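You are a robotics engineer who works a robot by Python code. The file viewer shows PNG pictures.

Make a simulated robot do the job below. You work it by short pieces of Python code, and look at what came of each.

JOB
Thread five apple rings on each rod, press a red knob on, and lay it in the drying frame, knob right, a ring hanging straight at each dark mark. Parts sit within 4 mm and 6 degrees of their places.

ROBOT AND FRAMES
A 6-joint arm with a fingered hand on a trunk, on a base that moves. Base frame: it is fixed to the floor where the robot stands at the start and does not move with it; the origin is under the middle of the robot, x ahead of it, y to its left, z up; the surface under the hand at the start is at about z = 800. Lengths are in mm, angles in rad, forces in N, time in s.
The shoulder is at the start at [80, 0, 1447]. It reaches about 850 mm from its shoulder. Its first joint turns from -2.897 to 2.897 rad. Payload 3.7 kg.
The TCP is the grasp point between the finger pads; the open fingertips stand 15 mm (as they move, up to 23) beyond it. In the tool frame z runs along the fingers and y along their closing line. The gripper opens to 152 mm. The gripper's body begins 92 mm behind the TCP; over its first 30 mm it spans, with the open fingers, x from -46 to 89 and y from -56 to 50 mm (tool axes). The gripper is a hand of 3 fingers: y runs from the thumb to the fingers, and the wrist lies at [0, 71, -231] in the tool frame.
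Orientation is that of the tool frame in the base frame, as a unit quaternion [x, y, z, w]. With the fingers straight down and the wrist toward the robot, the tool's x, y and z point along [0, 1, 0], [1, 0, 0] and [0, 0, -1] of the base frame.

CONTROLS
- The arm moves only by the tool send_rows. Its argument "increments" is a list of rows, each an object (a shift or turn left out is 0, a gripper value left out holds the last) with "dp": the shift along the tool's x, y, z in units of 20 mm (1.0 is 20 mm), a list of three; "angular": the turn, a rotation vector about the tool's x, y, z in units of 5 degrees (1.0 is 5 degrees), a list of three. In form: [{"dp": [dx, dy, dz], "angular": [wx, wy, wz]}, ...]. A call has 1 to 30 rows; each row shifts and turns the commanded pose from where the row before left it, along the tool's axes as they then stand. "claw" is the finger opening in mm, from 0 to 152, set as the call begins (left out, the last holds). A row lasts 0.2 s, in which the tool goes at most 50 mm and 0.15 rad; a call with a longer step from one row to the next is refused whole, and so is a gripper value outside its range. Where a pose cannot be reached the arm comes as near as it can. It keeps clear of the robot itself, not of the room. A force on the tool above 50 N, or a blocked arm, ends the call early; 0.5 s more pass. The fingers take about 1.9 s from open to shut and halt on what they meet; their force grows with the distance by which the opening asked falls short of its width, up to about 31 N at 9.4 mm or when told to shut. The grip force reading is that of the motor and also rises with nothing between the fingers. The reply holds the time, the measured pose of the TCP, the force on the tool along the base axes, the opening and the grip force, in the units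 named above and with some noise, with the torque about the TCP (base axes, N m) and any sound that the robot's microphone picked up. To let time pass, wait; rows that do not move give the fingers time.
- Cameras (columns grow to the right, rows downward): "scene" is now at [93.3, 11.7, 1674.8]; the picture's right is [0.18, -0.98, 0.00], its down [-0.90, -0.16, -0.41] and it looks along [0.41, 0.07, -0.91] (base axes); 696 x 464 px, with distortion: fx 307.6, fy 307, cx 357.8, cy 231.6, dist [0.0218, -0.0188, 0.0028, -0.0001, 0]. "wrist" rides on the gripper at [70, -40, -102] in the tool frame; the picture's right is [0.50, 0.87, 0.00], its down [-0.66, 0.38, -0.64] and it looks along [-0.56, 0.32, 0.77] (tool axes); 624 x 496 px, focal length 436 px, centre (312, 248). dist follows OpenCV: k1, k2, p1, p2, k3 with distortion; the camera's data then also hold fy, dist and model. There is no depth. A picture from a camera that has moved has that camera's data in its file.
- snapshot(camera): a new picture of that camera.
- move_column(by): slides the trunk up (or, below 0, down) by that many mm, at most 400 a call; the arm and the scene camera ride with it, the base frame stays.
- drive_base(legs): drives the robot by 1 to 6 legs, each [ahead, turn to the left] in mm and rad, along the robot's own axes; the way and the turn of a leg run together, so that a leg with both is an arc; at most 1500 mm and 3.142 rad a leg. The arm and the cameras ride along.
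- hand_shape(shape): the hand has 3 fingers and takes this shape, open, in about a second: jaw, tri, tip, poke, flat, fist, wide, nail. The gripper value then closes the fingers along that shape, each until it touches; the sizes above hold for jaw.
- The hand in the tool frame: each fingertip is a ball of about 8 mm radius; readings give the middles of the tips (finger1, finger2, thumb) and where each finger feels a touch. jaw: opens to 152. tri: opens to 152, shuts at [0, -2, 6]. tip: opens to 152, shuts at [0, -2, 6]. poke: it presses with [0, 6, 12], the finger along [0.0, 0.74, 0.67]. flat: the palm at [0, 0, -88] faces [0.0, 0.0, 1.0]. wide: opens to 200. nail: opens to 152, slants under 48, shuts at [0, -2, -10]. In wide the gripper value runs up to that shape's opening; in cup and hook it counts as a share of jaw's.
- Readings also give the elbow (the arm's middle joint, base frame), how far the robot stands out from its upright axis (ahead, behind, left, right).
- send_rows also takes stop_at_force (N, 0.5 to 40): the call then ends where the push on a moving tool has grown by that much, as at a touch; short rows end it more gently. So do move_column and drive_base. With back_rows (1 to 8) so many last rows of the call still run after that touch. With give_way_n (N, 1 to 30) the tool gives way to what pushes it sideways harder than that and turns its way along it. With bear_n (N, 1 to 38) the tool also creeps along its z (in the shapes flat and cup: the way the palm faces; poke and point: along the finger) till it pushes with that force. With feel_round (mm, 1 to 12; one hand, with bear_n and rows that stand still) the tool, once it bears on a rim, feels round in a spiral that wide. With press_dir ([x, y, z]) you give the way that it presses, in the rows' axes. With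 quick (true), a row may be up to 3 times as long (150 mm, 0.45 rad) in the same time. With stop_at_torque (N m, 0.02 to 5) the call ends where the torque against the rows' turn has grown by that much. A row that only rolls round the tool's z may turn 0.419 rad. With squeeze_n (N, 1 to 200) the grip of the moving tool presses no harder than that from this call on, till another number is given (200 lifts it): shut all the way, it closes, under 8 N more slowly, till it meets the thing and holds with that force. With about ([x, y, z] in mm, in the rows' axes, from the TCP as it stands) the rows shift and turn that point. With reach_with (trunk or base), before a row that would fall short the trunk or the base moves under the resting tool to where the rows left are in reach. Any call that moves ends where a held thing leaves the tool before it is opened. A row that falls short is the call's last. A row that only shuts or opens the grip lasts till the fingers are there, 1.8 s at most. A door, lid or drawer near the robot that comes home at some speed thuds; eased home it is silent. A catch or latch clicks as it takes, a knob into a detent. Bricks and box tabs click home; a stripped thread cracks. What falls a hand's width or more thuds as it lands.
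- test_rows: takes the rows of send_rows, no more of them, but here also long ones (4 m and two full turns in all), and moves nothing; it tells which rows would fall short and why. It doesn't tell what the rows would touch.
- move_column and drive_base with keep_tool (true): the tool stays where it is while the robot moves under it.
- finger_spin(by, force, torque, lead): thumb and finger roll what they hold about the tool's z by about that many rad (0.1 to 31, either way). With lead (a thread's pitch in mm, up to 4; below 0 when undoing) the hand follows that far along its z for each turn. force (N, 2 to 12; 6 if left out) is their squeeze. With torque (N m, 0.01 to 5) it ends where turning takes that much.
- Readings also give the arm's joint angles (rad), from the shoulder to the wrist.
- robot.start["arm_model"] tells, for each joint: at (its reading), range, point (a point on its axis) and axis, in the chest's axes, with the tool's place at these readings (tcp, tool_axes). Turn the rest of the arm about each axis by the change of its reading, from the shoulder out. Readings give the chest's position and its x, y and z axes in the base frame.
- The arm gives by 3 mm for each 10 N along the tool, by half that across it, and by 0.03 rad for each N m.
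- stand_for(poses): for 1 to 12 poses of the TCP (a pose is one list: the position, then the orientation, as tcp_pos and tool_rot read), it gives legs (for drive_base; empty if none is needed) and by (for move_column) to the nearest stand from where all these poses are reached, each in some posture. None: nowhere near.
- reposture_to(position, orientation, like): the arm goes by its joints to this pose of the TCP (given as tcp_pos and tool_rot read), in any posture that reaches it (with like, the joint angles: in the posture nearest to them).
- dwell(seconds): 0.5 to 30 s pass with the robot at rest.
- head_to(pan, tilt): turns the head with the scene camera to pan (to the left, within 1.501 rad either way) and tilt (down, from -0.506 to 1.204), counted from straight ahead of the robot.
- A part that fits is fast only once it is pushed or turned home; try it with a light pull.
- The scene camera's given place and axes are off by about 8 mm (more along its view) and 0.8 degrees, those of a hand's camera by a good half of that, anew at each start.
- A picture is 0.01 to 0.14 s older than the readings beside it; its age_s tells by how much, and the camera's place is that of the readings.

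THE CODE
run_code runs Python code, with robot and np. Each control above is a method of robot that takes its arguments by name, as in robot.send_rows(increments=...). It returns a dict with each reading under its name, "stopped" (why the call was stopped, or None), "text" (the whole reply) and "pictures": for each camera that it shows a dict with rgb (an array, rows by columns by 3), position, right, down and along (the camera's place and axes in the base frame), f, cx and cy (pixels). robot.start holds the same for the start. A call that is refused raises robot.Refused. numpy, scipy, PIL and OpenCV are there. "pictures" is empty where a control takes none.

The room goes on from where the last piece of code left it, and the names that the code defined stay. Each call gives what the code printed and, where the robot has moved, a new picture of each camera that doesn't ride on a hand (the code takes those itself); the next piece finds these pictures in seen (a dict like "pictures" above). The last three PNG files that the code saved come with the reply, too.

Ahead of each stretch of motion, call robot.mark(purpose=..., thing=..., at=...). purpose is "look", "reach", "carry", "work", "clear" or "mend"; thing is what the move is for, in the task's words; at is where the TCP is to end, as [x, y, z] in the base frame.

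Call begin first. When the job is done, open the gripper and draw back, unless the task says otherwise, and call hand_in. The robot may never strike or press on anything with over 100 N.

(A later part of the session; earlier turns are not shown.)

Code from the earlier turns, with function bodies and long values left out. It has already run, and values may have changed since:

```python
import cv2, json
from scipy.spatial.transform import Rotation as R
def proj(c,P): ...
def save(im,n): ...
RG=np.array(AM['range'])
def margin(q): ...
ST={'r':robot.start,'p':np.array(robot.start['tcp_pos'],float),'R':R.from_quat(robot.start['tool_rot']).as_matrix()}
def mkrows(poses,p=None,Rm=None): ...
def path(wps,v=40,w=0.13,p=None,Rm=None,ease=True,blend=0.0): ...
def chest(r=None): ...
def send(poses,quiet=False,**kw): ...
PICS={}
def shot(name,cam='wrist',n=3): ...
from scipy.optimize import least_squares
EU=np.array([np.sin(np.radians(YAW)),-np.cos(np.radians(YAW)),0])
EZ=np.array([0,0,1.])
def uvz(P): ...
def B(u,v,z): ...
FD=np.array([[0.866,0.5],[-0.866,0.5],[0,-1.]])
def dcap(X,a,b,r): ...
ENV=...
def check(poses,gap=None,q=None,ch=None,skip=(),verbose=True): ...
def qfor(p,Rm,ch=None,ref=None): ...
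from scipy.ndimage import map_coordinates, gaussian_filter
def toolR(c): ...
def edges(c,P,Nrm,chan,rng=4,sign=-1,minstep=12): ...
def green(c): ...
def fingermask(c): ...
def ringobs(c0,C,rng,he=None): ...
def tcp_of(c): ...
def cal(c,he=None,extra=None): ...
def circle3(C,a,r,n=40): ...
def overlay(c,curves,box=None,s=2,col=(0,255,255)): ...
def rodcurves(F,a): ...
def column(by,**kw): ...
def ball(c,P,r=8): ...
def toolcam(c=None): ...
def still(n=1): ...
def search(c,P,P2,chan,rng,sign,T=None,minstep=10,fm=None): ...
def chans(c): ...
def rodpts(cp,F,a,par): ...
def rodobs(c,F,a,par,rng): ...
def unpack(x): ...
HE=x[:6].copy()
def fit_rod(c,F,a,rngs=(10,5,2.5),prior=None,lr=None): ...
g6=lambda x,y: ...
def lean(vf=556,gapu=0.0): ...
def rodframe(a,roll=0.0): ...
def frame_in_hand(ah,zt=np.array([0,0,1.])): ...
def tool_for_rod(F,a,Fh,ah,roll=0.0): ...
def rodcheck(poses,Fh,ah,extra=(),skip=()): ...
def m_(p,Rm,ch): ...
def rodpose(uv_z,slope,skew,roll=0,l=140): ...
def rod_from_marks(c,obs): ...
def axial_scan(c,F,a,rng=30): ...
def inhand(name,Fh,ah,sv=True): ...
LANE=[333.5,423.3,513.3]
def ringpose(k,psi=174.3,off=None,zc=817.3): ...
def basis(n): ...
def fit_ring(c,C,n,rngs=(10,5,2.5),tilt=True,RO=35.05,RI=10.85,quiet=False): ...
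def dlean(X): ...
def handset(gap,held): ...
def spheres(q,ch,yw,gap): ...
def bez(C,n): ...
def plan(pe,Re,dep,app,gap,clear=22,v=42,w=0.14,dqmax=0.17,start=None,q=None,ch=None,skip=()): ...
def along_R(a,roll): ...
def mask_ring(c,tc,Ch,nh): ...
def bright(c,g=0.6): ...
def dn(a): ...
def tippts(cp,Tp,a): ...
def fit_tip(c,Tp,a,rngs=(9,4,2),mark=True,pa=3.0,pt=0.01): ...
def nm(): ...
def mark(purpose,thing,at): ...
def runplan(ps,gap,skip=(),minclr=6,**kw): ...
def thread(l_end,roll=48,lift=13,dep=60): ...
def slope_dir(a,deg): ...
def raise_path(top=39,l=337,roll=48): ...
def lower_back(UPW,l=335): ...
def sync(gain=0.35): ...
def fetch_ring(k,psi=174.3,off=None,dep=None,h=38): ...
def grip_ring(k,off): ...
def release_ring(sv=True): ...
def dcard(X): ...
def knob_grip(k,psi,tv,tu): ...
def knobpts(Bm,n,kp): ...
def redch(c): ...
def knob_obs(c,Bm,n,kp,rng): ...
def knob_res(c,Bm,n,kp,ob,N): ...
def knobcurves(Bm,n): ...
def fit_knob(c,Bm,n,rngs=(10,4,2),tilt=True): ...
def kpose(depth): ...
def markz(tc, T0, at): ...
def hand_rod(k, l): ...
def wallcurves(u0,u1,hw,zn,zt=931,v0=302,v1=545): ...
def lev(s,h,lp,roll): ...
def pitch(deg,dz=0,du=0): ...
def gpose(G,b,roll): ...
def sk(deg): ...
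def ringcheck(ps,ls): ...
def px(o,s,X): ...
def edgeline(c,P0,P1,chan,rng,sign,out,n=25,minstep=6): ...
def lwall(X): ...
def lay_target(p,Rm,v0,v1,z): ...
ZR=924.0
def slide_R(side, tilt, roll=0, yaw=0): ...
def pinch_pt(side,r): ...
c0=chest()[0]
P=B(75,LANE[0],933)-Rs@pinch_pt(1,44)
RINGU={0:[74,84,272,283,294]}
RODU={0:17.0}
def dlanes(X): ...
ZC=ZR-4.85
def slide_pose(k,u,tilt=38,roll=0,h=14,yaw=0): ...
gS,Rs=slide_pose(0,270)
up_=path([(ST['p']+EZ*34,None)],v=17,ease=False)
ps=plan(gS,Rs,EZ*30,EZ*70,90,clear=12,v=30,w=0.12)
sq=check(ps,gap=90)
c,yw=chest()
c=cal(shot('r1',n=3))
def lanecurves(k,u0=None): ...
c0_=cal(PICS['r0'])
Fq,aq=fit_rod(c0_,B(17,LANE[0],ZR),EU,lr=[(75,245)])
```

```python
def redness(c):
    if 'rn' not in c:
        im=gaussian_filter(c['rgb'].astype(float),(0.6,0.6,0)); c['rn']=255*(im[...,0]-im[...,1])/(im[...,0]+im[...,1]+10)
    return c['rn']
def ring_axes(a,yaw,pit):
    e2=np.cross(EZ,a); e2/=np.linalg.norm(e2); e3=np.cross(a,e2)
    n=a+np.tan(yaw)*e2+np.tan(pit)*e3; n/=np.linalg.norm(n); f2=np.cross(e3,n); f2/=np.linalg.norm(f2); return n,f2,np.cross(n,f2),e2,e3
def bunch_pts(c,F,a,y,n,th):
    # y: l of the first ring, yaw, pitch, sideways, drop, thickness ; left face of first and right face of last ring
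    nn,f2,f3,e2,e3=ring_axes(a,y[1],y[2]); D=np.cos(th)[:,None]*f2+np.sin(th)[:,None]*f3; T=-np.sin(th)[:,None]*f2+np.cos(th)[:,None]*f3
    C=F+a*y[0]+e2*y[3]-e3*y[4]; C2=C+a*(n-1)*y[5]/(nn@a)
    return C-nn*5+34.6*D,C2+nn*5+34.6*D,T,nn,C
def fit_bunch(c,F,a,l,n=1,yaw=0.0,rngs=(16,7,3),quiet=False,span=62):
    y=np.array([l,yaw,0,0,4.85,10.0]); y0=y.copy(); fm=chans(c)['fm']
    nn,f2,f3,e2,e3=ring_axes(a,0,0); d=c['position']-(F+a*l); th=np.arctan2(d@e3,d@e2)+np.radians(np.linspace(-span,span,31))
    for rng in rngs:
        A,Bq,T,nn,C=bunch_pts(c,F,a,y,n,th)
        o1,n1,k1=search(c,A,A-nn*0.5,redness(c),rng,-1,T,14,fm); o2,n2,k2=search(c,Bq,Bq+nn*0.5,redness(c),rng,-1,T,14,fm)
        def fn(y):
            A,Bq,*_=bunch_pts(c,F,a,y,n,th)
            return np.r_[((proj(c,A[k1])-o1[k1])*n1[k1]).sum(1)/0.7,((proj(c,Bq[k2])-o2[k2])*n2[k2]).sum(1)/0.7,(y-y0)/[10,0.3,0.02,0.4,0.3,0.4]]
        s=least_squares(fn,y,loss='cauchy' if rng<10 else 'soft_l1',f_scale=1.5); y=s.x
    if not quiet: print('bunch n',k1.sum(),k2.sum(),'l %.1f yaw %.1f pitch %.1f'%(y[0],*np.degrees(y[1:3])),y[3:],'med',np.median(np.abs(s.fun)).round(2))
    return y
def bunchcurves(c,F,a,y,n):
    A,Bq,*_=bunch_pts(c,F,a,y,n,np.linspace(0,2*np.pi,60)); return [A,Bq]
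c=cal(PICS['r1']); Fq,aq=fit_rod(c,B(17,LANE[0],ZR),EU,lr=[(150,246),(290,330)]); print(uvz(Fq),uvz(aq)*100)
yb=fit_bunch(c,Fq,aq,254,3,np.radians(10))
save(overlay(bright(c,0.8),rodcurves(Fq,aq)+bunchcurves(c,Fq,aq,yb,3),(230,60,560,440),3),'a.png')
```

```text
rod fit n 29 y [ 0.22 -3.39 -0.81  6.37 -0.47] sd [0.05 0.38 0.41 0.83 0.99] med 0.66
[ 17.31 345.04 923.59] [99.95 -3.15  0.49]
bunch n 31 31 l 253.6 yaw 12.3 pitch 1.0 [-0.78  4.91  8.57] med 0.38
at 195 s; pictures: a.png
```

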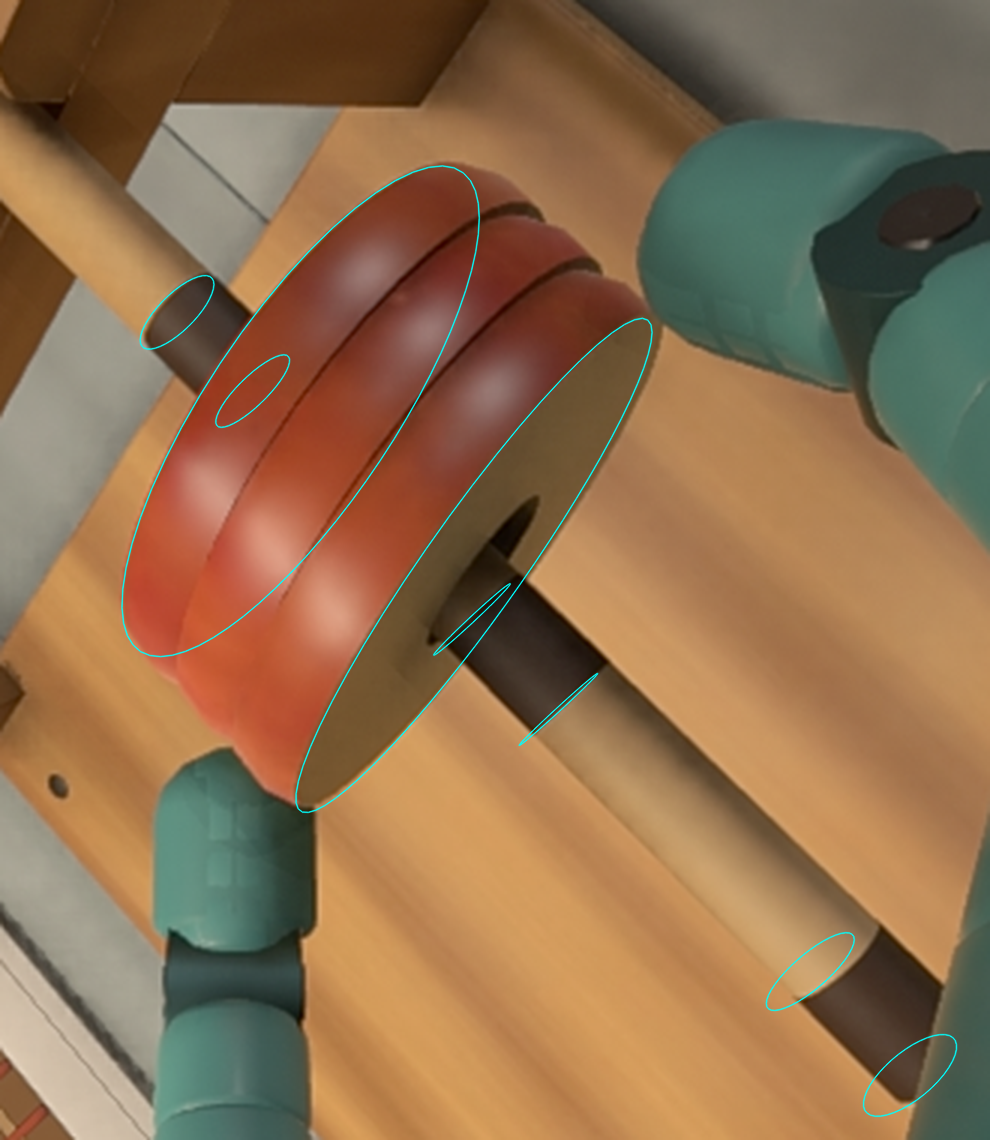

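```python
MK=82.4+52*np.arange(5)
def markpts(cp,F,a):
    P=[];P2=[];T=[];K=[]; rad=5.9
    for k,m in enumerate(MK):
        for e in (-1,1):
            C=F+a*(m+e*6.9); e1=cp-C; e1-=(e1@a)*a; e1/=np.linalg.norm(e1); e2=np.cross(a,e1)
            for t in (-0.9,-0.45,0,0.45,0.9):
                p=C+rad*(np.cos(t)*e1+np.sin(t)*e2); P.append(p);P2.append(p+a*e*0.5);T.append(-np.sin(t)*e1+np.cos(t)*e2);K.append(k)
        for d in (-4.5,-1.5,1.5,4.5):
            C=F+a*(m+d); e1=cp-C; e1-=(e1@a)*a; dist=np.linalg.norm(e1); e1/=dist; e2=np.cross(a,e1); s=rad/dist
            for sg in (-1,1):
                nn=s*e1+sg*np.sqrt(1-s*s)*e2; P.append(C+rad*nn);P2.append(C+(rad+.5)*nn);T.append(a);K.append(k)
    return np.array(P),np.array(P2),np.array(T),np.array(K)
def fit_lane(c,k,quiet=False):
    F0=B(RODU[k],LANE[k],ZR); ch=chans(c); y=np.zeros(3); rn=redness(c)
    bad=ch['fm']|(cv2.dilate((rn>88).astype(np.uint8),np.ones((5,5)))>0)&(ch['r']>70)
    for rng in (9,4,2.5):
        P,P2,T,K=markpts(c['position'],F0+B(*y),EU); ob,n,ok=search(c,P,P2,ch['r'],rng,1,T,14,bad)
        inner=ob-n*3; ok&=map_coordinates(ch['r'],[inner[:,1],inner[:,0]],order=1,mode='nearest')<85
        s=least_squares(lambda y:np.r_[((proj(c,markpts(c['position'],F0+B(*y),EU)[0][ok])-ob[ok])*n[ok]).sum(1)/0.6,y/[3,1.2,1.0]],y,loss='cauchy',f_scale=1.5); y=s.x
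    if not quiet: print('lane fit n',[int((ok&(K==j)).sum()) for j in range(5)],'y',y,'med',np.median(np.abs(s.fun)).round(2))
    return F0+B(*y)
HT=4.6
def bunch_pts(c,F,a,y,n,th):
    nn,f2,f3,e2,e3=ring_axes(a,y[1],y[2]); D=np.cos(th)[:,None]*f2+np.sin(th)[:,None]*f3; T=-np.sin(th)[:,None]*f2+np.cos(th)[:,None]*f3
    C=F+a*y[0]+e2*y[3]-e3*y[4]; C2=C+a*(n-1)*(y[5]-0.8)/(nn@a)
    return C-nn*HT+34.8*D,C2+nn*HT+34.8*D,T,nn,C
Fq=fit_lane(c,0); yb=fit_bunch(c,Fq,EU,254,3,np.radians(10))
save(overlay(bright(c,0.8),rodcurves(Fq,EU)+bunchcurves(c,Fq,EU,yb,3)+bunchcurves(c,Fq,EU,yb,1),(230,60,560,440),3),'a.png')
print(ST['r']['fingertips'])
```

```text
lane fit n [0, 0, 13, 18, 9] y [ 0.08 -0.13  0.77] med 0.21
bunch n 31 31 l 253.1 yaw 10.4 pitch 0.8 [0.05 4.82 9.77] med 0.33
[[45.9, 27.3, 6.3], [-45.9, 25.9, 6.5], [0.0, -52.5, 6.4]]
at 195 s; pictures: a.png
```

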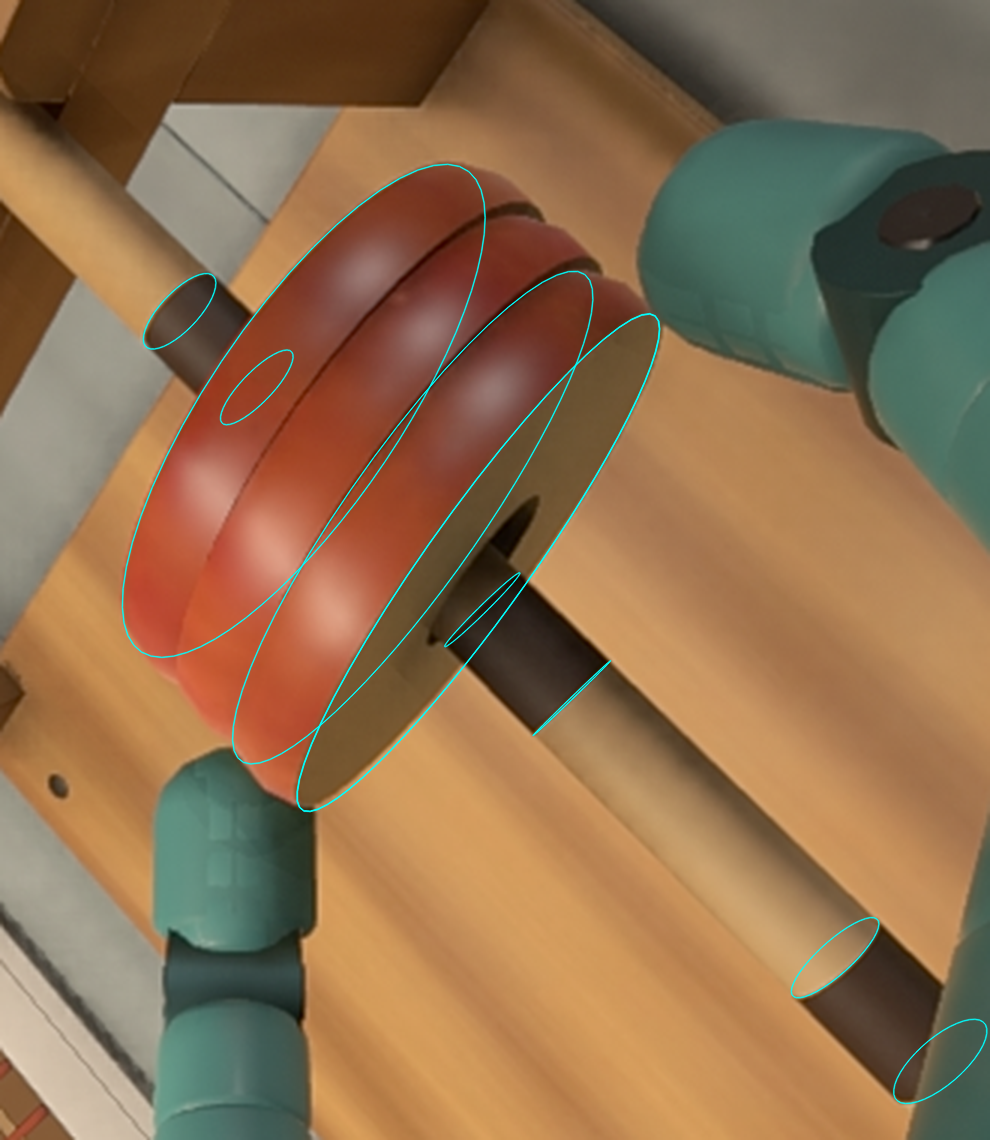

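```python
def to_cmd(c,pose):
    """pose in the frame of picture c -> commanded pose"""
    p,Rm=c['tcp']; pe=c['position']-toolR(c)@(np.array([70,-40,-102.])+HE[:3]); Rm=toolR(c)
    dR=pose[1]@Rm.T
    return ST['p']+(pose[0]-pe),dR@ST['R']
def pinch_pose(F,l,yaw=0,tilt=38,roll=0,h=14,lift=0):
    Rs=slide_R(1,tilt,roll,yaw); r=np.sqrt(41**2-h*h)/0.866
    upd=R.from_rotvec(EZ*np.radians(yaw)).as_matrix()@R.from_rotvec(EU*np.radians(roll)).as_matrix()@EZ
    return F+EU*l+EZ*(lift-4.85)+upd*h-Rs@pinch_pt(1,r),Rs
yaw=np.degrees(yb[1])
w=to_cmd(c,pinch_pose(Fq,yb[0]-1.0,yaw)); print(uvz(w[0]-ST['p']))
ps=path([w],v=10,w=0.09); check(ps,gap=90)
send(ps,quiet=True)
r=send(still(4),claw=66,squeeze_n=6); print(r['fingertips'])
c2=cal(shot('r2',n=2)); F2=fit_lane(c2,0); y2=fit_bunch(c2,F2,EU,yb[0],3,yb[1])
save(overlay(bright(c2,0.8),rodcurves(F2,EU)+bunchcurves(c2,F2,EU,y2,1)),'a.png')
```

```text
[-1.1   2.9  -0.22]
n 3 ikerr 0.01 margin 0.39 dq 0.09 qend [ 0.51 -0.11  0.    2.18 -1.07 -1.19 -2.24] {'rwall': (39, 'f2', 2), 'lanes': (3, 'f1', 0)}
t 198.0 p [ 309.3 -314.3  953.1] dcmd [1.6  0.36 1.33] rot err deg [ 0.15 -0.09 -0.33] F [0.1, -0.1, 2.6] gap 68.5 gf 6.3 stop None
   {'mean force': [0.33, 0.18, 1.09], 'touch': [[33.4, 24.3, 9.7], [-31.8, 22.6, 6.0], None], "joints allow a turn about the tool's z of": [1.222, -0.524]}
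[[37.8, 21.6, 5.1], [-38.0, 21.8, 6.4], [0.0, -38.2, 5.6]]
lane fit n [0, 0, 17, 15, 12] y [-0.47  0.64  0.36] med 0.36
bunch n 20 31 l 253.3 yaw 10.1 pitch 0.6 [0.35 4.7  9.64] med 0.4
at 198 s; pictures: scene, a.png
```

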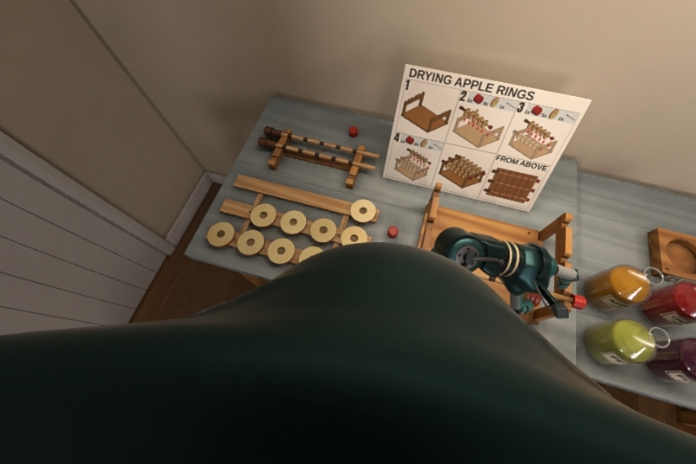

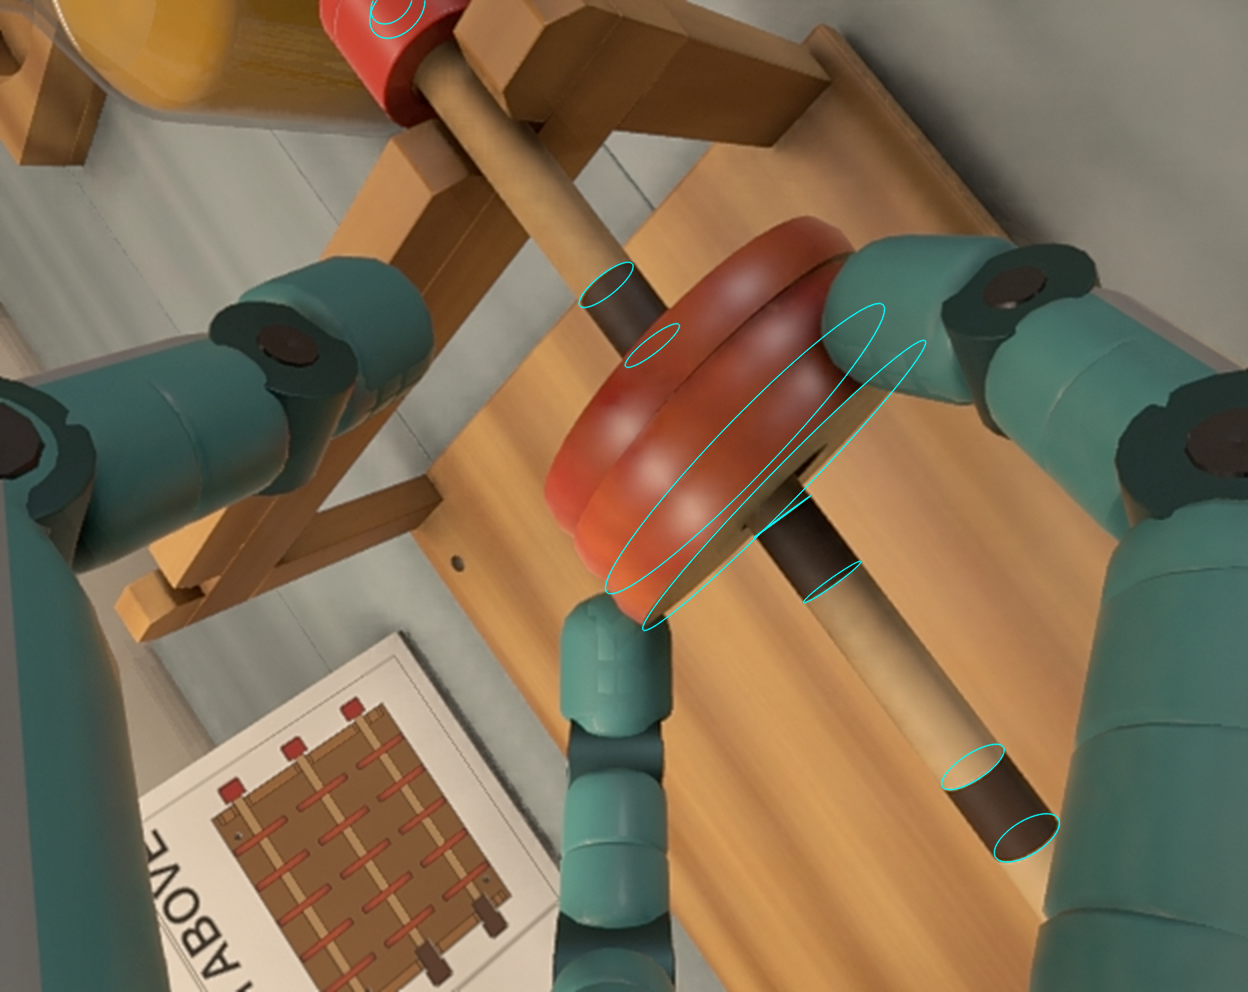

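```python
l0=y2[0]-1.0
def rel(pose0,pose):   # commanded pose for 'pose', given that the present commanded pose stands for pose0
    return ST['p']+(pose[0]-pose0[0]),pose[1]@pose0[1].T@ST['R']
Z0=pinch_pose(F2,l0,yaw)
W=[rel(Z0,pinch_pose(F2,l0-4,yaw,lift=3.5)),rel(Z0,pinch_pose(F2,l0-14,yaw-1,lift=4)),rel(Z0,pinch_pose(F2,MK[2]-1+8,0,lift=4)),rel(Z0,pinch_pose(F2,MK[2]-1,0,lift=2))]
mark('work','apple ring',W[-1][0])
r=send(path(W,v=13,w=0.08)+[W[-1]]); print(r['fingertips'])
c3=cal(shot('r3',n=2)); F3=fit_lane(c3,0); y3=fit_bunch(c3,F3,EU,MK[2],1,0)
save(overlay(bright(c3,0.8),rodcurves(F3,EU)+bunchcurves(c3,F3,EU,y3,1)),'a.png')
```

```text
t 199.8 p [ 313.2 -248.   955.4] dcmd [1.33 0.05 1.63] rot err deg [-0.06 -0.39  0.37] F [-0.6, 0.0, 4.3] gap 66.4 gf 0.1 stop None
   {'touch': [[32.0, 21.6, 7.4], [-30.5, 21.9, 7.8], None], "joints allow a turn about the tool's z of": [0.698, -0.873]}
[[36.9, 20.6, 6.4], [-37.6, 21.0, 5.9], [-0.3, -40.5, 6.8]]
lane fit n [0, 18, 8, 18, 0] y [-0.32  0.32  0.78] med 0.41
bunch n 20 21 l 188.8 yaw 0.6 pitch 0.3 [ 0.42  4.94 10.  ] med 0.33
at 200 s; pictures: scene, a.png
```

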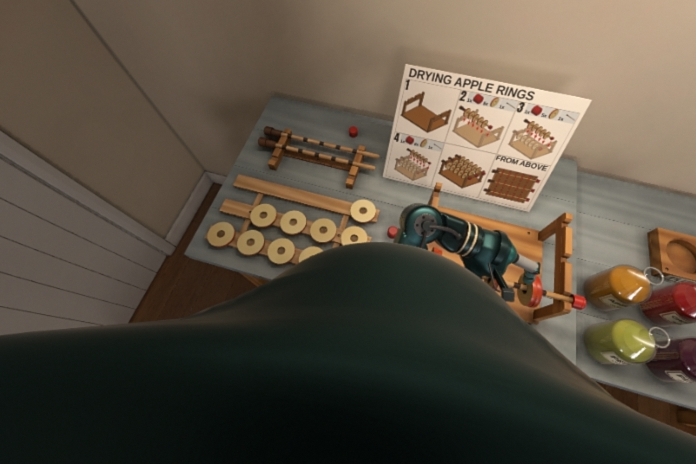

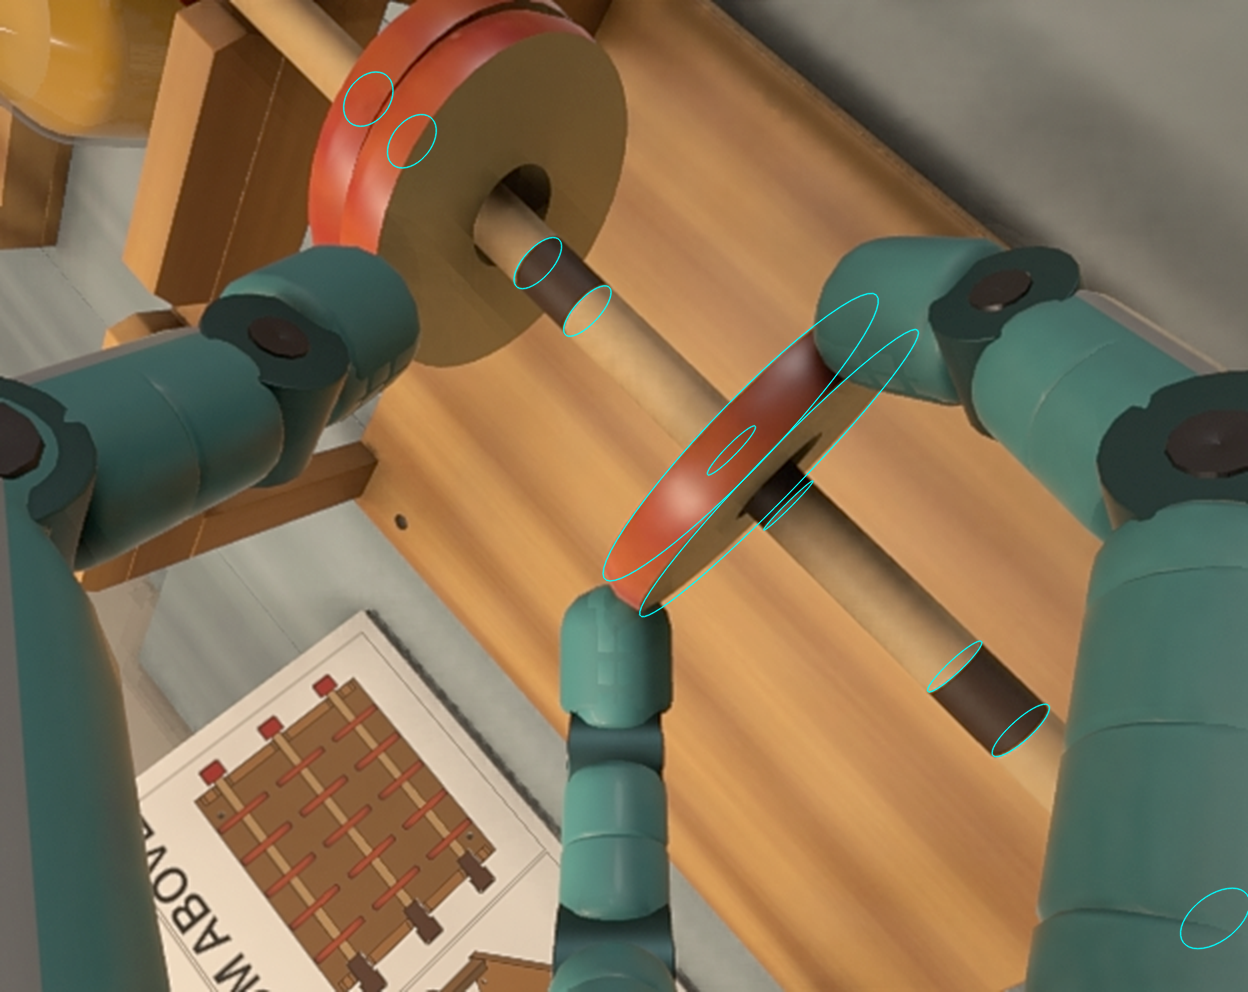

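```python
y4=fit_bunch(c3,F3,EU,262.3,2,np.radians(10))
def shift(c,F,l,yaw,lto,off=-1.0,tilt=40,roll=0,h=9,via=None,v=13,squeeze=6):
    """from the open hand: straddle ring at l (seen in picture c), pinch, slide to lto. CM = commanded pose when c was taken"""
    def cm(pose):
        pe=c['position']-toolR(c)@(np.array([70,-40,-102.])+HE[:3]); return c['cmd'][0]+(pose[0]-pe),pose[1]@toolR(c).T@c['cmd'][1]
    PP=lambda l,yw,lift=0:cm(pinch_pose(F,l+off,yw,tilt,roll,h,lift))
    g=PP(l,yaw); mark('reach','apple ring',g[0])
    ps=path((via or [])+[g],v=24,w=0.1); check(ps,gap=90)
    r=send(ps,claw=90,quiet=True); assert not r['stopped']
    r=send(still(4),claw=63,squeeze_n=squeeze); assert r['touch'][0] and r['touch'][1] and not r['touch'][2]
    s=np.sign(lto-l); d=abs(lto-l)
    W=[PP(l+s*min(4,d/3),yaw,2.5),PP(l+s*min(12,d/2),yaw*0.8,3),PP(lto-s*min(5,d/4),0,3),PP(lto,0,1)]
    mark('work','apple ring',W[-1][0])
    return send(path(W,v=v,w=0.08)+[W[-1]])
def look(k,l,n=1,yaw=0,sv='a.png'):
    c=shot(nm(),n=2); c=cal(c); c['cmd']=(ST['p'].copy(),ST['R'].copy()); F=fit_lane(c,k); y=fit_bunch(c,F,EU,l,n,np.radians(yaw))
    if sv: save(overlay(bright(c,0.8),rodcurves(F,EU)+bunchcurves(c,F,EU,y,n)),sv)
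    return c,F,y
def letgo(dl=0,dz=0):
    if abs(dl)>1.2: send([(ST['p']+EU*dl+EZ*dz,ST['R'])]*2,quiet=True)
    mark('clear','apple ring',ST['p']); return send(still(1),claw=90,quiet=True)
c3['cmd']=(ST['p'].copy(),ST['R'].copy())
letgo(-2.2,1)
shift(c3,F3,y4[0],np.degrees(y4[1]),MK[3])
c4,F4,y=look(0,MK[3]); y5=fit_bunch(c4,F4,EU,272,1,np.radians(10)); y3=fit_bunch(c4,F4,EU,MK[2],1,0)
```

```text
bunch n 24 18 l 263.8 yaw 8.7 pitch 3.5 [ 0.16  4.77 10.08] med 0.66
n 5 ikerr 0.0 margin 0.42 dq 0.11 qend [ 0.51 -0.11  0.    2.12 -1.15 -1.16 -2.17] {'rwall': (32, 'f2', 4), 'lanes': (-1, 'f1', 4)}
t 209.2 p [ 304.4 -324.5  945.9] dcmd [-0.36  0.49 -0.19] rot err deg [ 0.26 -0.02 -0.  ] F [0.3, 0.3, 0.3] gap 73.4 gf 6.2 stop None
   {'mean force': [-0.05, -0.06, -0.25], 'touch': [[34.2, 23.4, 5.6], [-34.3, 24.3, 6.3], None], "joints allow a turn about the tool's z of": [1.222, -0.524]}
t 210.5 p [ 305.8 -300.6  948.6] dcmd [ 0.57 -0.91  1.51] rot err deg [-0.11 -0.3  -0.14] F [-1.0, 0.7, -0.4] gap 73.4 gf 6.0 stop None
   {'touch': [[34.3, 23.6, 6.1], [-34.7, 24.0, 5.1], None], "joints allow a turn about the tool's z of": [0.873, -0.698]}
lane fit n [0, 0, 5, 5, 6] y [0.27 0.12 0.85] med 0.17
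bunch n 26 27 l 239.4 yaw -1.3 pitch -0.4 [ 1.56  4.72 10.  ] med 0.46
bunch n 31 31 l 272.0 yaw 7.4 pitch 0.4 [-0.23  4.87 10.  ] med 0.38
bunch n 17 23 l 184.5 yaw 0.1 pitch -0.9 [ 2.8   8.93 10.  ] med 0.36
at 211 s; pictures: scene, a.png
```

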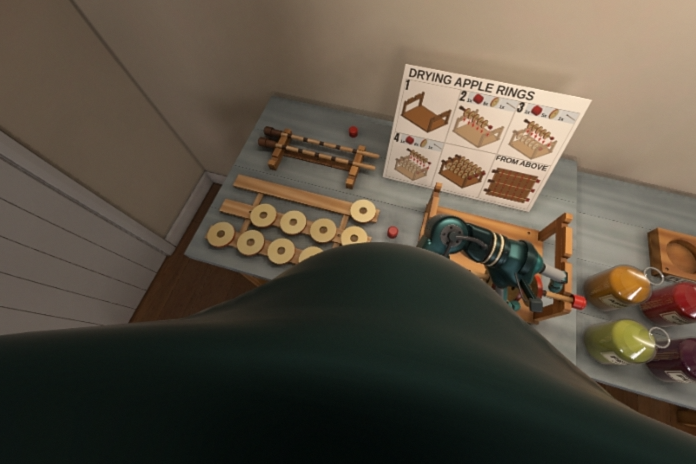

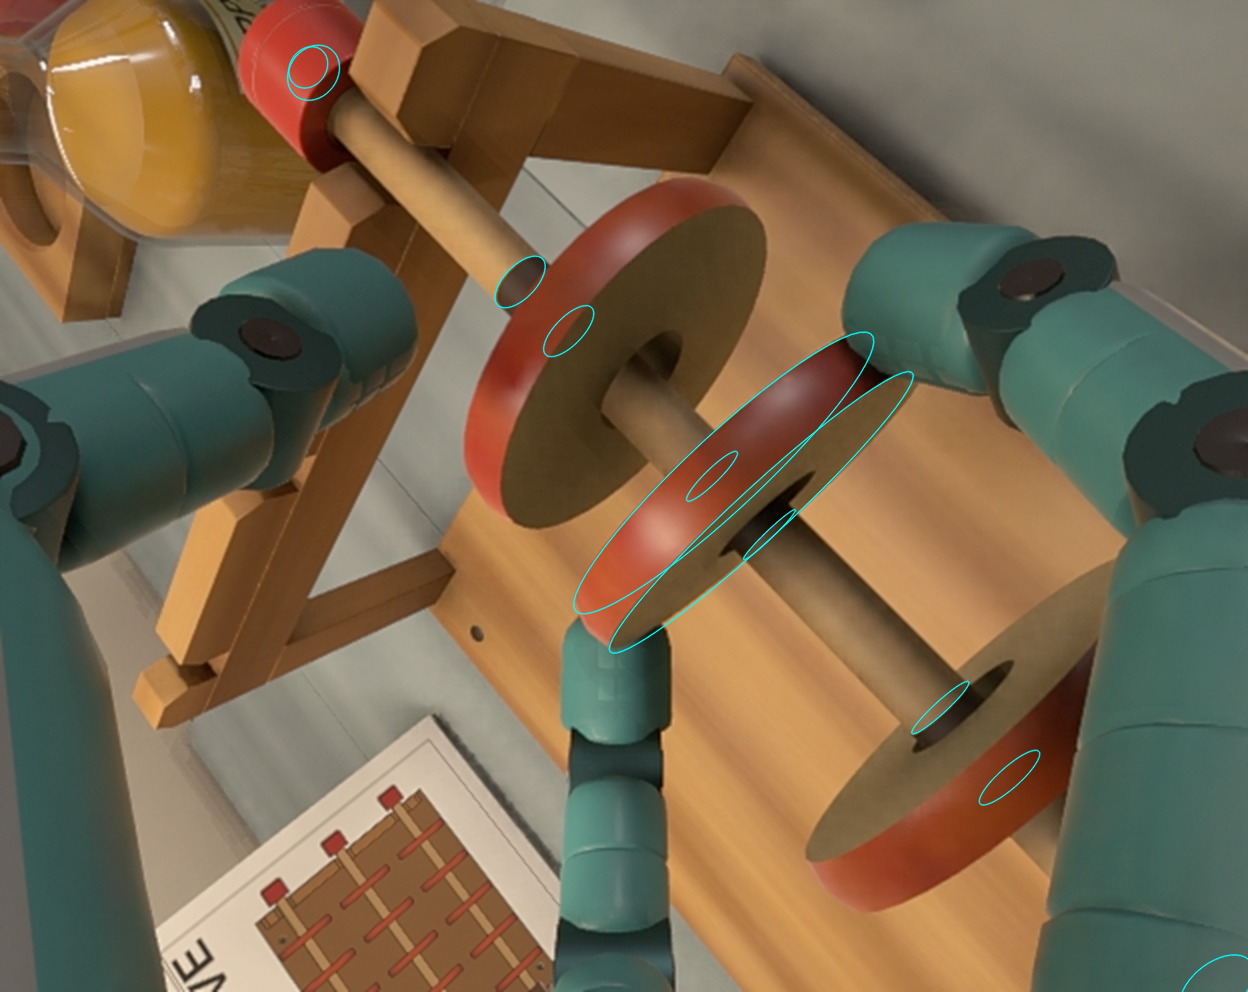

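```python
RINGU[0]=[74,84,203.4,256,289]
letgo()
shift(c4,F4,y5[0],np.degrees(y5[1]),MK[4]-0.5,off=-0.5)
c5,F5,y=look(0,MK[4]); y4=fit_bunch(c5,F5,EU,MK[3],1,0)
RINGU[0]=[74,84,203.4,256,307.4]
```

```text
n 2 ikerr 0.01 margin 0.46 dq 0.12 qend [ 0.53 -0.09  0.    2.11 -1.14 -1.16 -2.17] {'rwall': (32, 'f2', 1), 'lanes': (1, 'f1', 1)}
t 219.4 p [ 304.3 -332.5  947.9] dcmd [0.07 0.57 1.13] rot err deg [ 0.21  0.02 -0.42] F [0.1, 0.1, -0.5] gap 73.6 gf 5.8 stop None
   {'mean force': [0.04, -0.08, -0.19], 'touch': [[34.5, 21.9, 5.3], [-36.0, 23.9, 5.8], None], "joints allow a turn about the tool's z of": [1.222, -0.524]}
t 220.9 p [ 300.3 -351.7  947.2] dcmd [-0.38 -0.85 -0.57] rot err deg [ 0.26  0.36 -0.07] F [-0.4, -0.1, 0.3] gap 73.6 gf 5.6 stop None
   {'touch': [[35.1, 22.5, 5.8], [-34.7, 23.9, 6.4], None], "joints allow a turn about the tool's z of": [1.222, -0.698]}
lane fit n [0, 0, 0, 6, 6] y [0.17 0.41 0.16] med 0.31
bunch n 24 27 l 291.0 yaw 0.3 pitch -0.9 [ 0.08  4.95 10.  ] med 0.3
bunch n 17 25 l 237.0 yaw 0.1 pitch -0.9 [ 0.78  8.78 10.  ] med 0.29
at 222 s; pictures: scene, a.png
```

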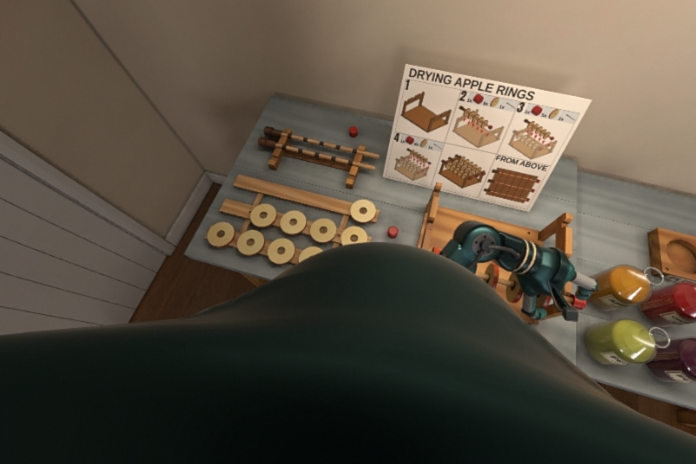

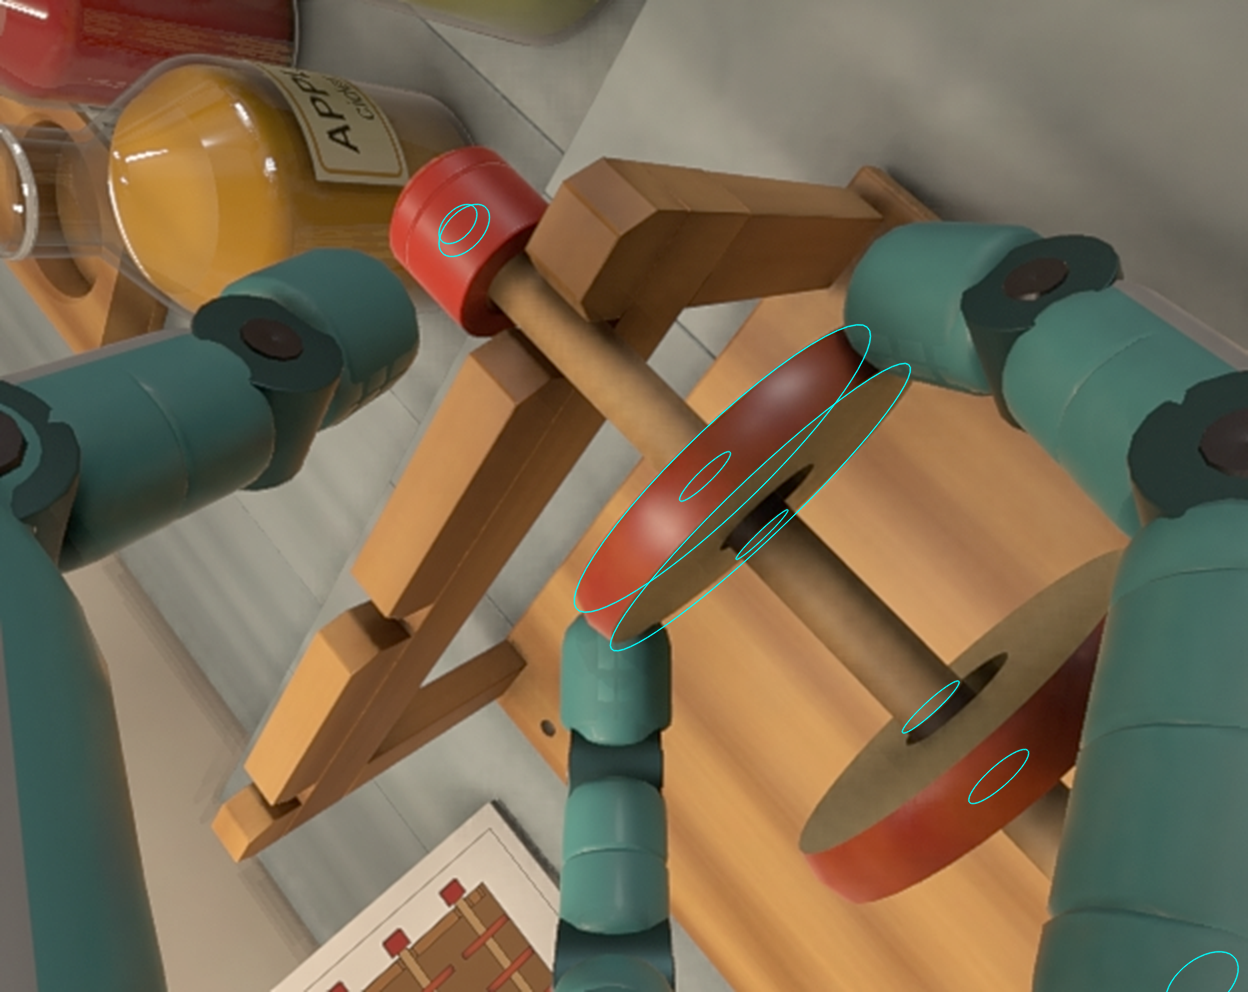

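```python
save(overlay(bright(c5,0.8),bunchcurves(c5,F5,EU,y4,1)+bunchcurves(c5,F5,EU,np.array([239.4,0,0,0,4.85,10]),1),(380,250,600,480),4),'a.png')
c0_=cal(PICS['r0']); F0_=fit_lane(c0_,0); C_,n_=fit_ring(c0_,F0_+EU*75-EZ*4.85,EU); print('ring 2 right face',uvz(C_-F0_),uvz(n_))
Fl=B(17,LANE[0],ZR)
for tilt,roll,h in ((40,0,9),(32,10,12),(28,15,14),(25,15,17),(22,15,20),(28,20,14),(20,10,12),(15,15,12)):
    print(tilt,roll,h)
    for l,gap in ((60,90),(69,90),(82.4,62)):
        RINGU[0]=[77,151.4,203.4,256,307.4] if l!=69 else [77,86,203.4,256,307.4]
        w=pinch_pose(Fl,l,0,tilt,roll,h); q=qfor(*w); n_,X,rr=spheres(q,*chest(),gap)
        th=np.array([x=='f2' for x in n_])
        print('   ',l,round(margin(q),2),'wall',round((lwall(X)-rr).min(),1),'thumb',round((dlanes(X)-rr)[th].min(),1))
RINGU[0]=[77,86,203.4,256,307.4]; print(FD)
```

```text
lane fit n [10, 16, 18, 11, 0] y [-0.73  1.13  0.29] med 0.51
ring fit n [36, 34] y [-0.    0.25 -2.16  0.23 -0.15] med 0.27
ring 2 right face [72.84 -0.12 -5.07] [ 1.   -0.    0.01]
40 0 9
    60 0.01 wall -7.8 thumb 16.8
    69 0.04 wall -4.0 thumb 38.4
    82.4 0.08 wall 9.4 thumb 5.3
32 10 12
    60 0.03 wall 1.0 thumb 9.2
    69 0.06 wall 6.9 thumb 32.6
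    82.4 0.11 wall 17.9 thumb 1.0
28 15 14
    60 0.05 wall 5.5 thumb 5.9
    69 0.09 wall 11.8 thumb 30.0
    82.4 0.14 wall 20.2 thumb -0.9
25 15 17
    60 0.06 wall 6.6 thumb 4.9
    69 0.09 wall 13.4 thumb 29.2
    82.4 0.14 wall 21.9 thumb -1.1
22 15 20
    60 0.07 wall 8.0 thumb 4.0
    69 0.1 wall 14.7 thumb 28.2
    82.4 0.15 wall 23.0 thumb -1.3
28 20 14
    60 0.07 wall 7.6 thumb 5.9
    69 0.11 wall 14.2 thumb 30.1
    82.4 0.16 wall 20.7 thumb -0.9
20 10 12
    60 0.06 wall 2.6 thumb -5.8
    69 0.09 wall 9.9 thumb 18.4
    82.4 0.13 wall 22.7 thumb -7.5
15 15 12
    60 0.11 wall 5.0 thumb -12.1
    69 0.12 wall 12.6 thumb 12.2
    82.4 0.12 wall 24.5 thumb -5.9
[[ 0.87  0.5 ]
 [-0.87  0.5 ]
 [ 0.   -1.  ]]
at 222 s; pictures: a.png
```

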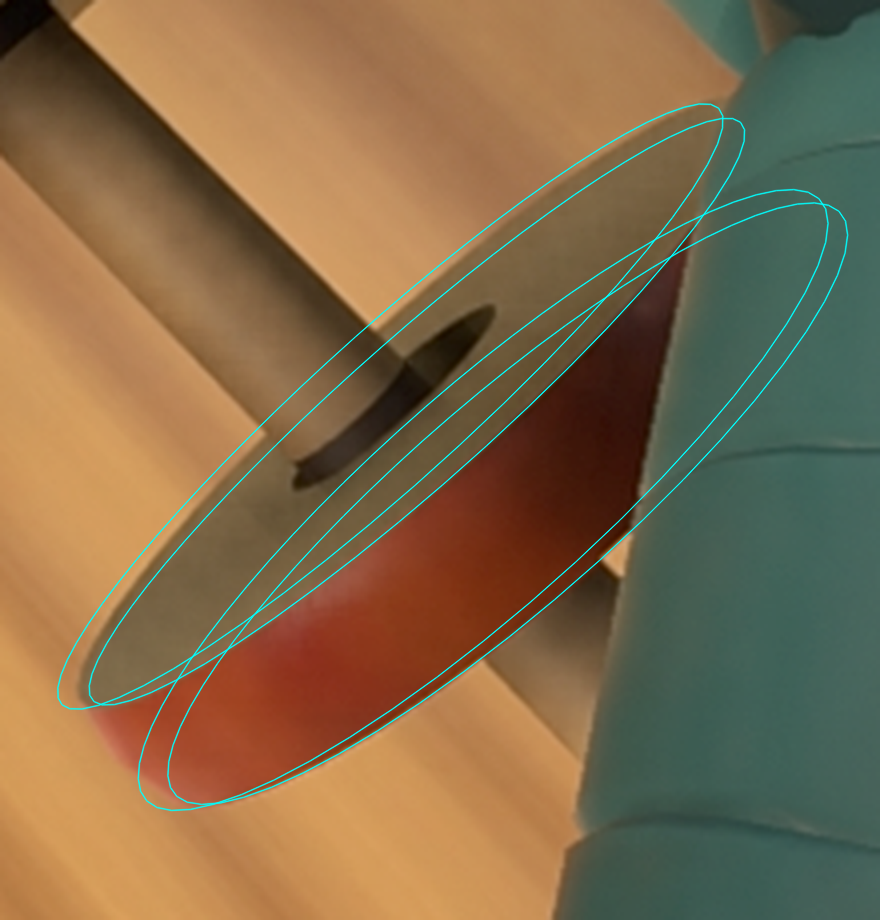

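```python
letgo()
g=pinch_pose(Fl,58.3,0,28,15,12); mark('reach','apple ring',g[0])
m1=pinch_pose(Fl,262,0,39,1,9,lift=24); m2=pinch_pose(Fl,95,0,30,13,12,lift=22)
ps=path([m1,m2,g],v=36,w=0.1,blend=0.6); check(ps,gap=90)
print(robot.test_rows(increments=mkrows(ps))['text'][:60])
send(ps); sync(0.6)
c6,F6,y6=look(0,59.3,2)
```

```text
n 8 ikerr 0.01 margin 0.05 dq 0.13 qend [-0.24 -0.16  0.    2.32 -1.37 -1.96 -1.79] {'lwall': (3, 'f1', 7), 'lanes': (3, 'f0', 7)}
every row is in reach
fingertips at the last pose, as now be
t 225.2 p [ 316.9 -124.8  949. ] dcmd [-0.61 -0.32  2.62] rot err deg [-0.15  0.11  0.12] F [0.0, 0.5, 0.0] gap 89.4 gf 0.1 stop None
   {"joints allow a turn about the tool's z of": [0.0, -0.873]}
lane fit n [18, 18, 7, 0, 0] y [ 0.42 -0.35  0.91] med 0.37
bunch n 29 29 l 59.1 yaw 0.1 pitch 0.1 [1.79 4.78 9.72] med 0.43
at 225 s; pictures: scene, a.png
```

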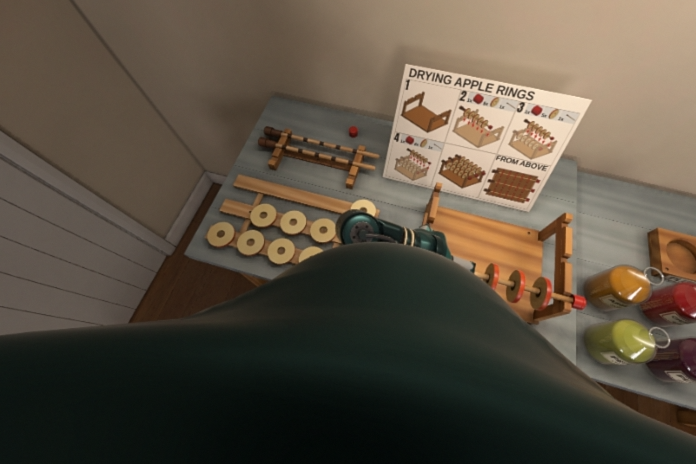

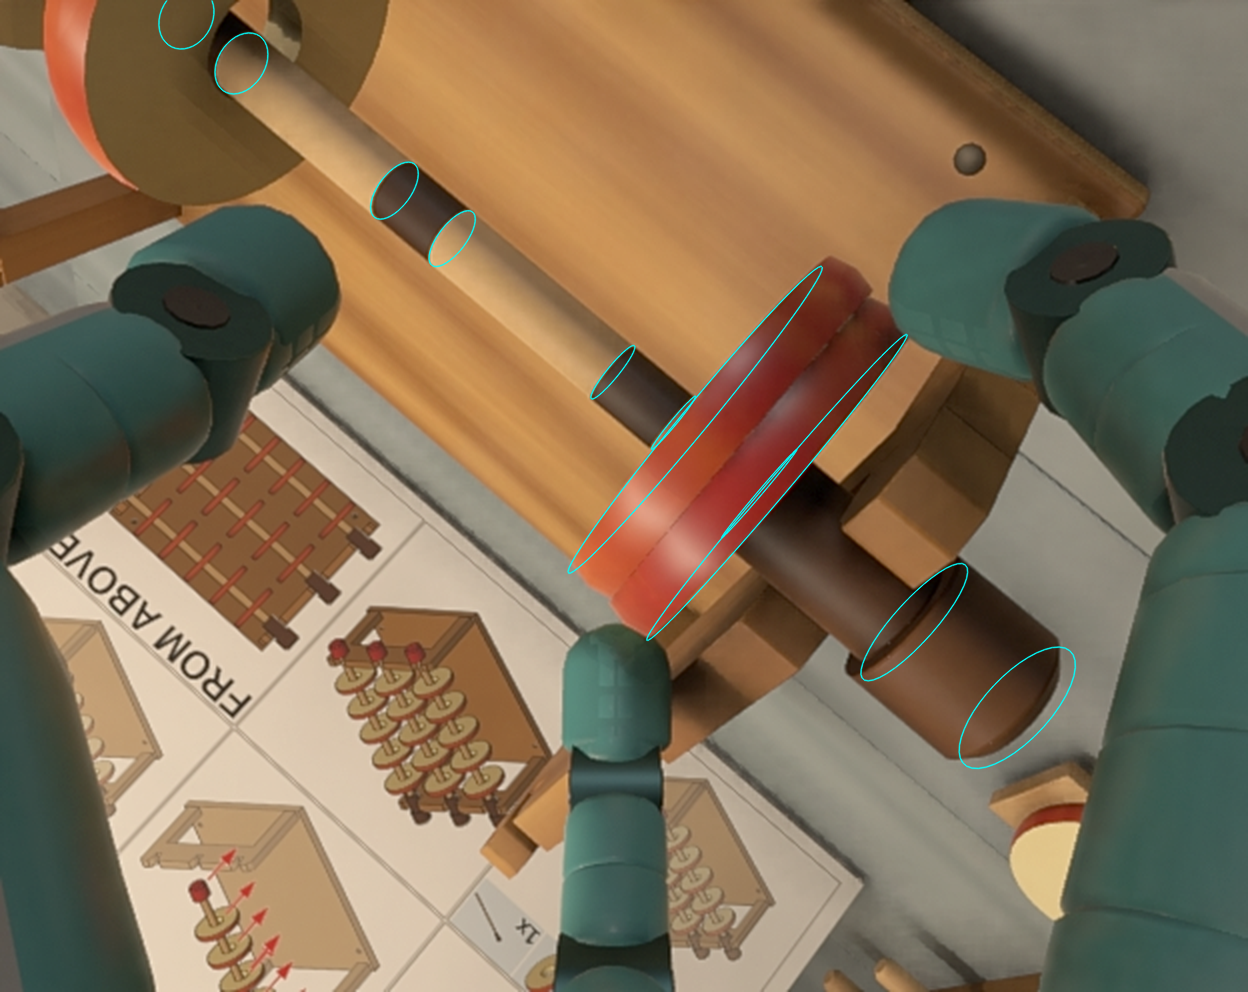

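```python
shift(c6,F6,y6[0],0,MK[0],off=-0.8,tilt=28,roll=15,h=10)
c7,F7,y7=look(0,MK[0],2)
```

```text
n 1 ikerr 0.0 margin 0.05 dq 0 qend [-0.23 -0.17  0.    2.31 -1.36 -1.95 -1.78] {'lwall': (1, 'f1', 0), 'lanes': (1, 'f1', 0)}
t 231.6 p [ 316.2 -124.6  943.8] dcmd [-0.29  0.3   0.49] rot err deg [ 0.01 -0.2   0.09] F [0.3, 1.3, 0.4] gap 73.0 gf 6.4 stop None
   {'mean force': [0.09, 0.2, 0.72], 'touch': [[33.8, 23.5, 7.6], [-34.2, 24.4, 6.8], None], "joints allow a turn about the tool's z of": [0.0, -0.873]}
t 232.7 p [ 315.2 -147.4  944.4] dcmd [1.02 0.69 0.09] rot err deg [ 0.12 -0.32  0.13] F [0.8, 0.7, 2.9] gap 72.0 gf 6.4 stop None
   {'touch': [[32.9, 23.0, 7.7], [-33.8, 24.4, 6.0], None], "joints allow a turn about the tool's z of": [0.175, -0.873]}
lane fit n [0, 18, 6, 0, 0] y [0.05 0.44 0.06] med 0.22
bunch n 21 28 l 82.9 yaw -1.4 pitch 0.1 [0.51 4.72 9.45] med 0.41
at 234 s; pictures: scene, a.png
```

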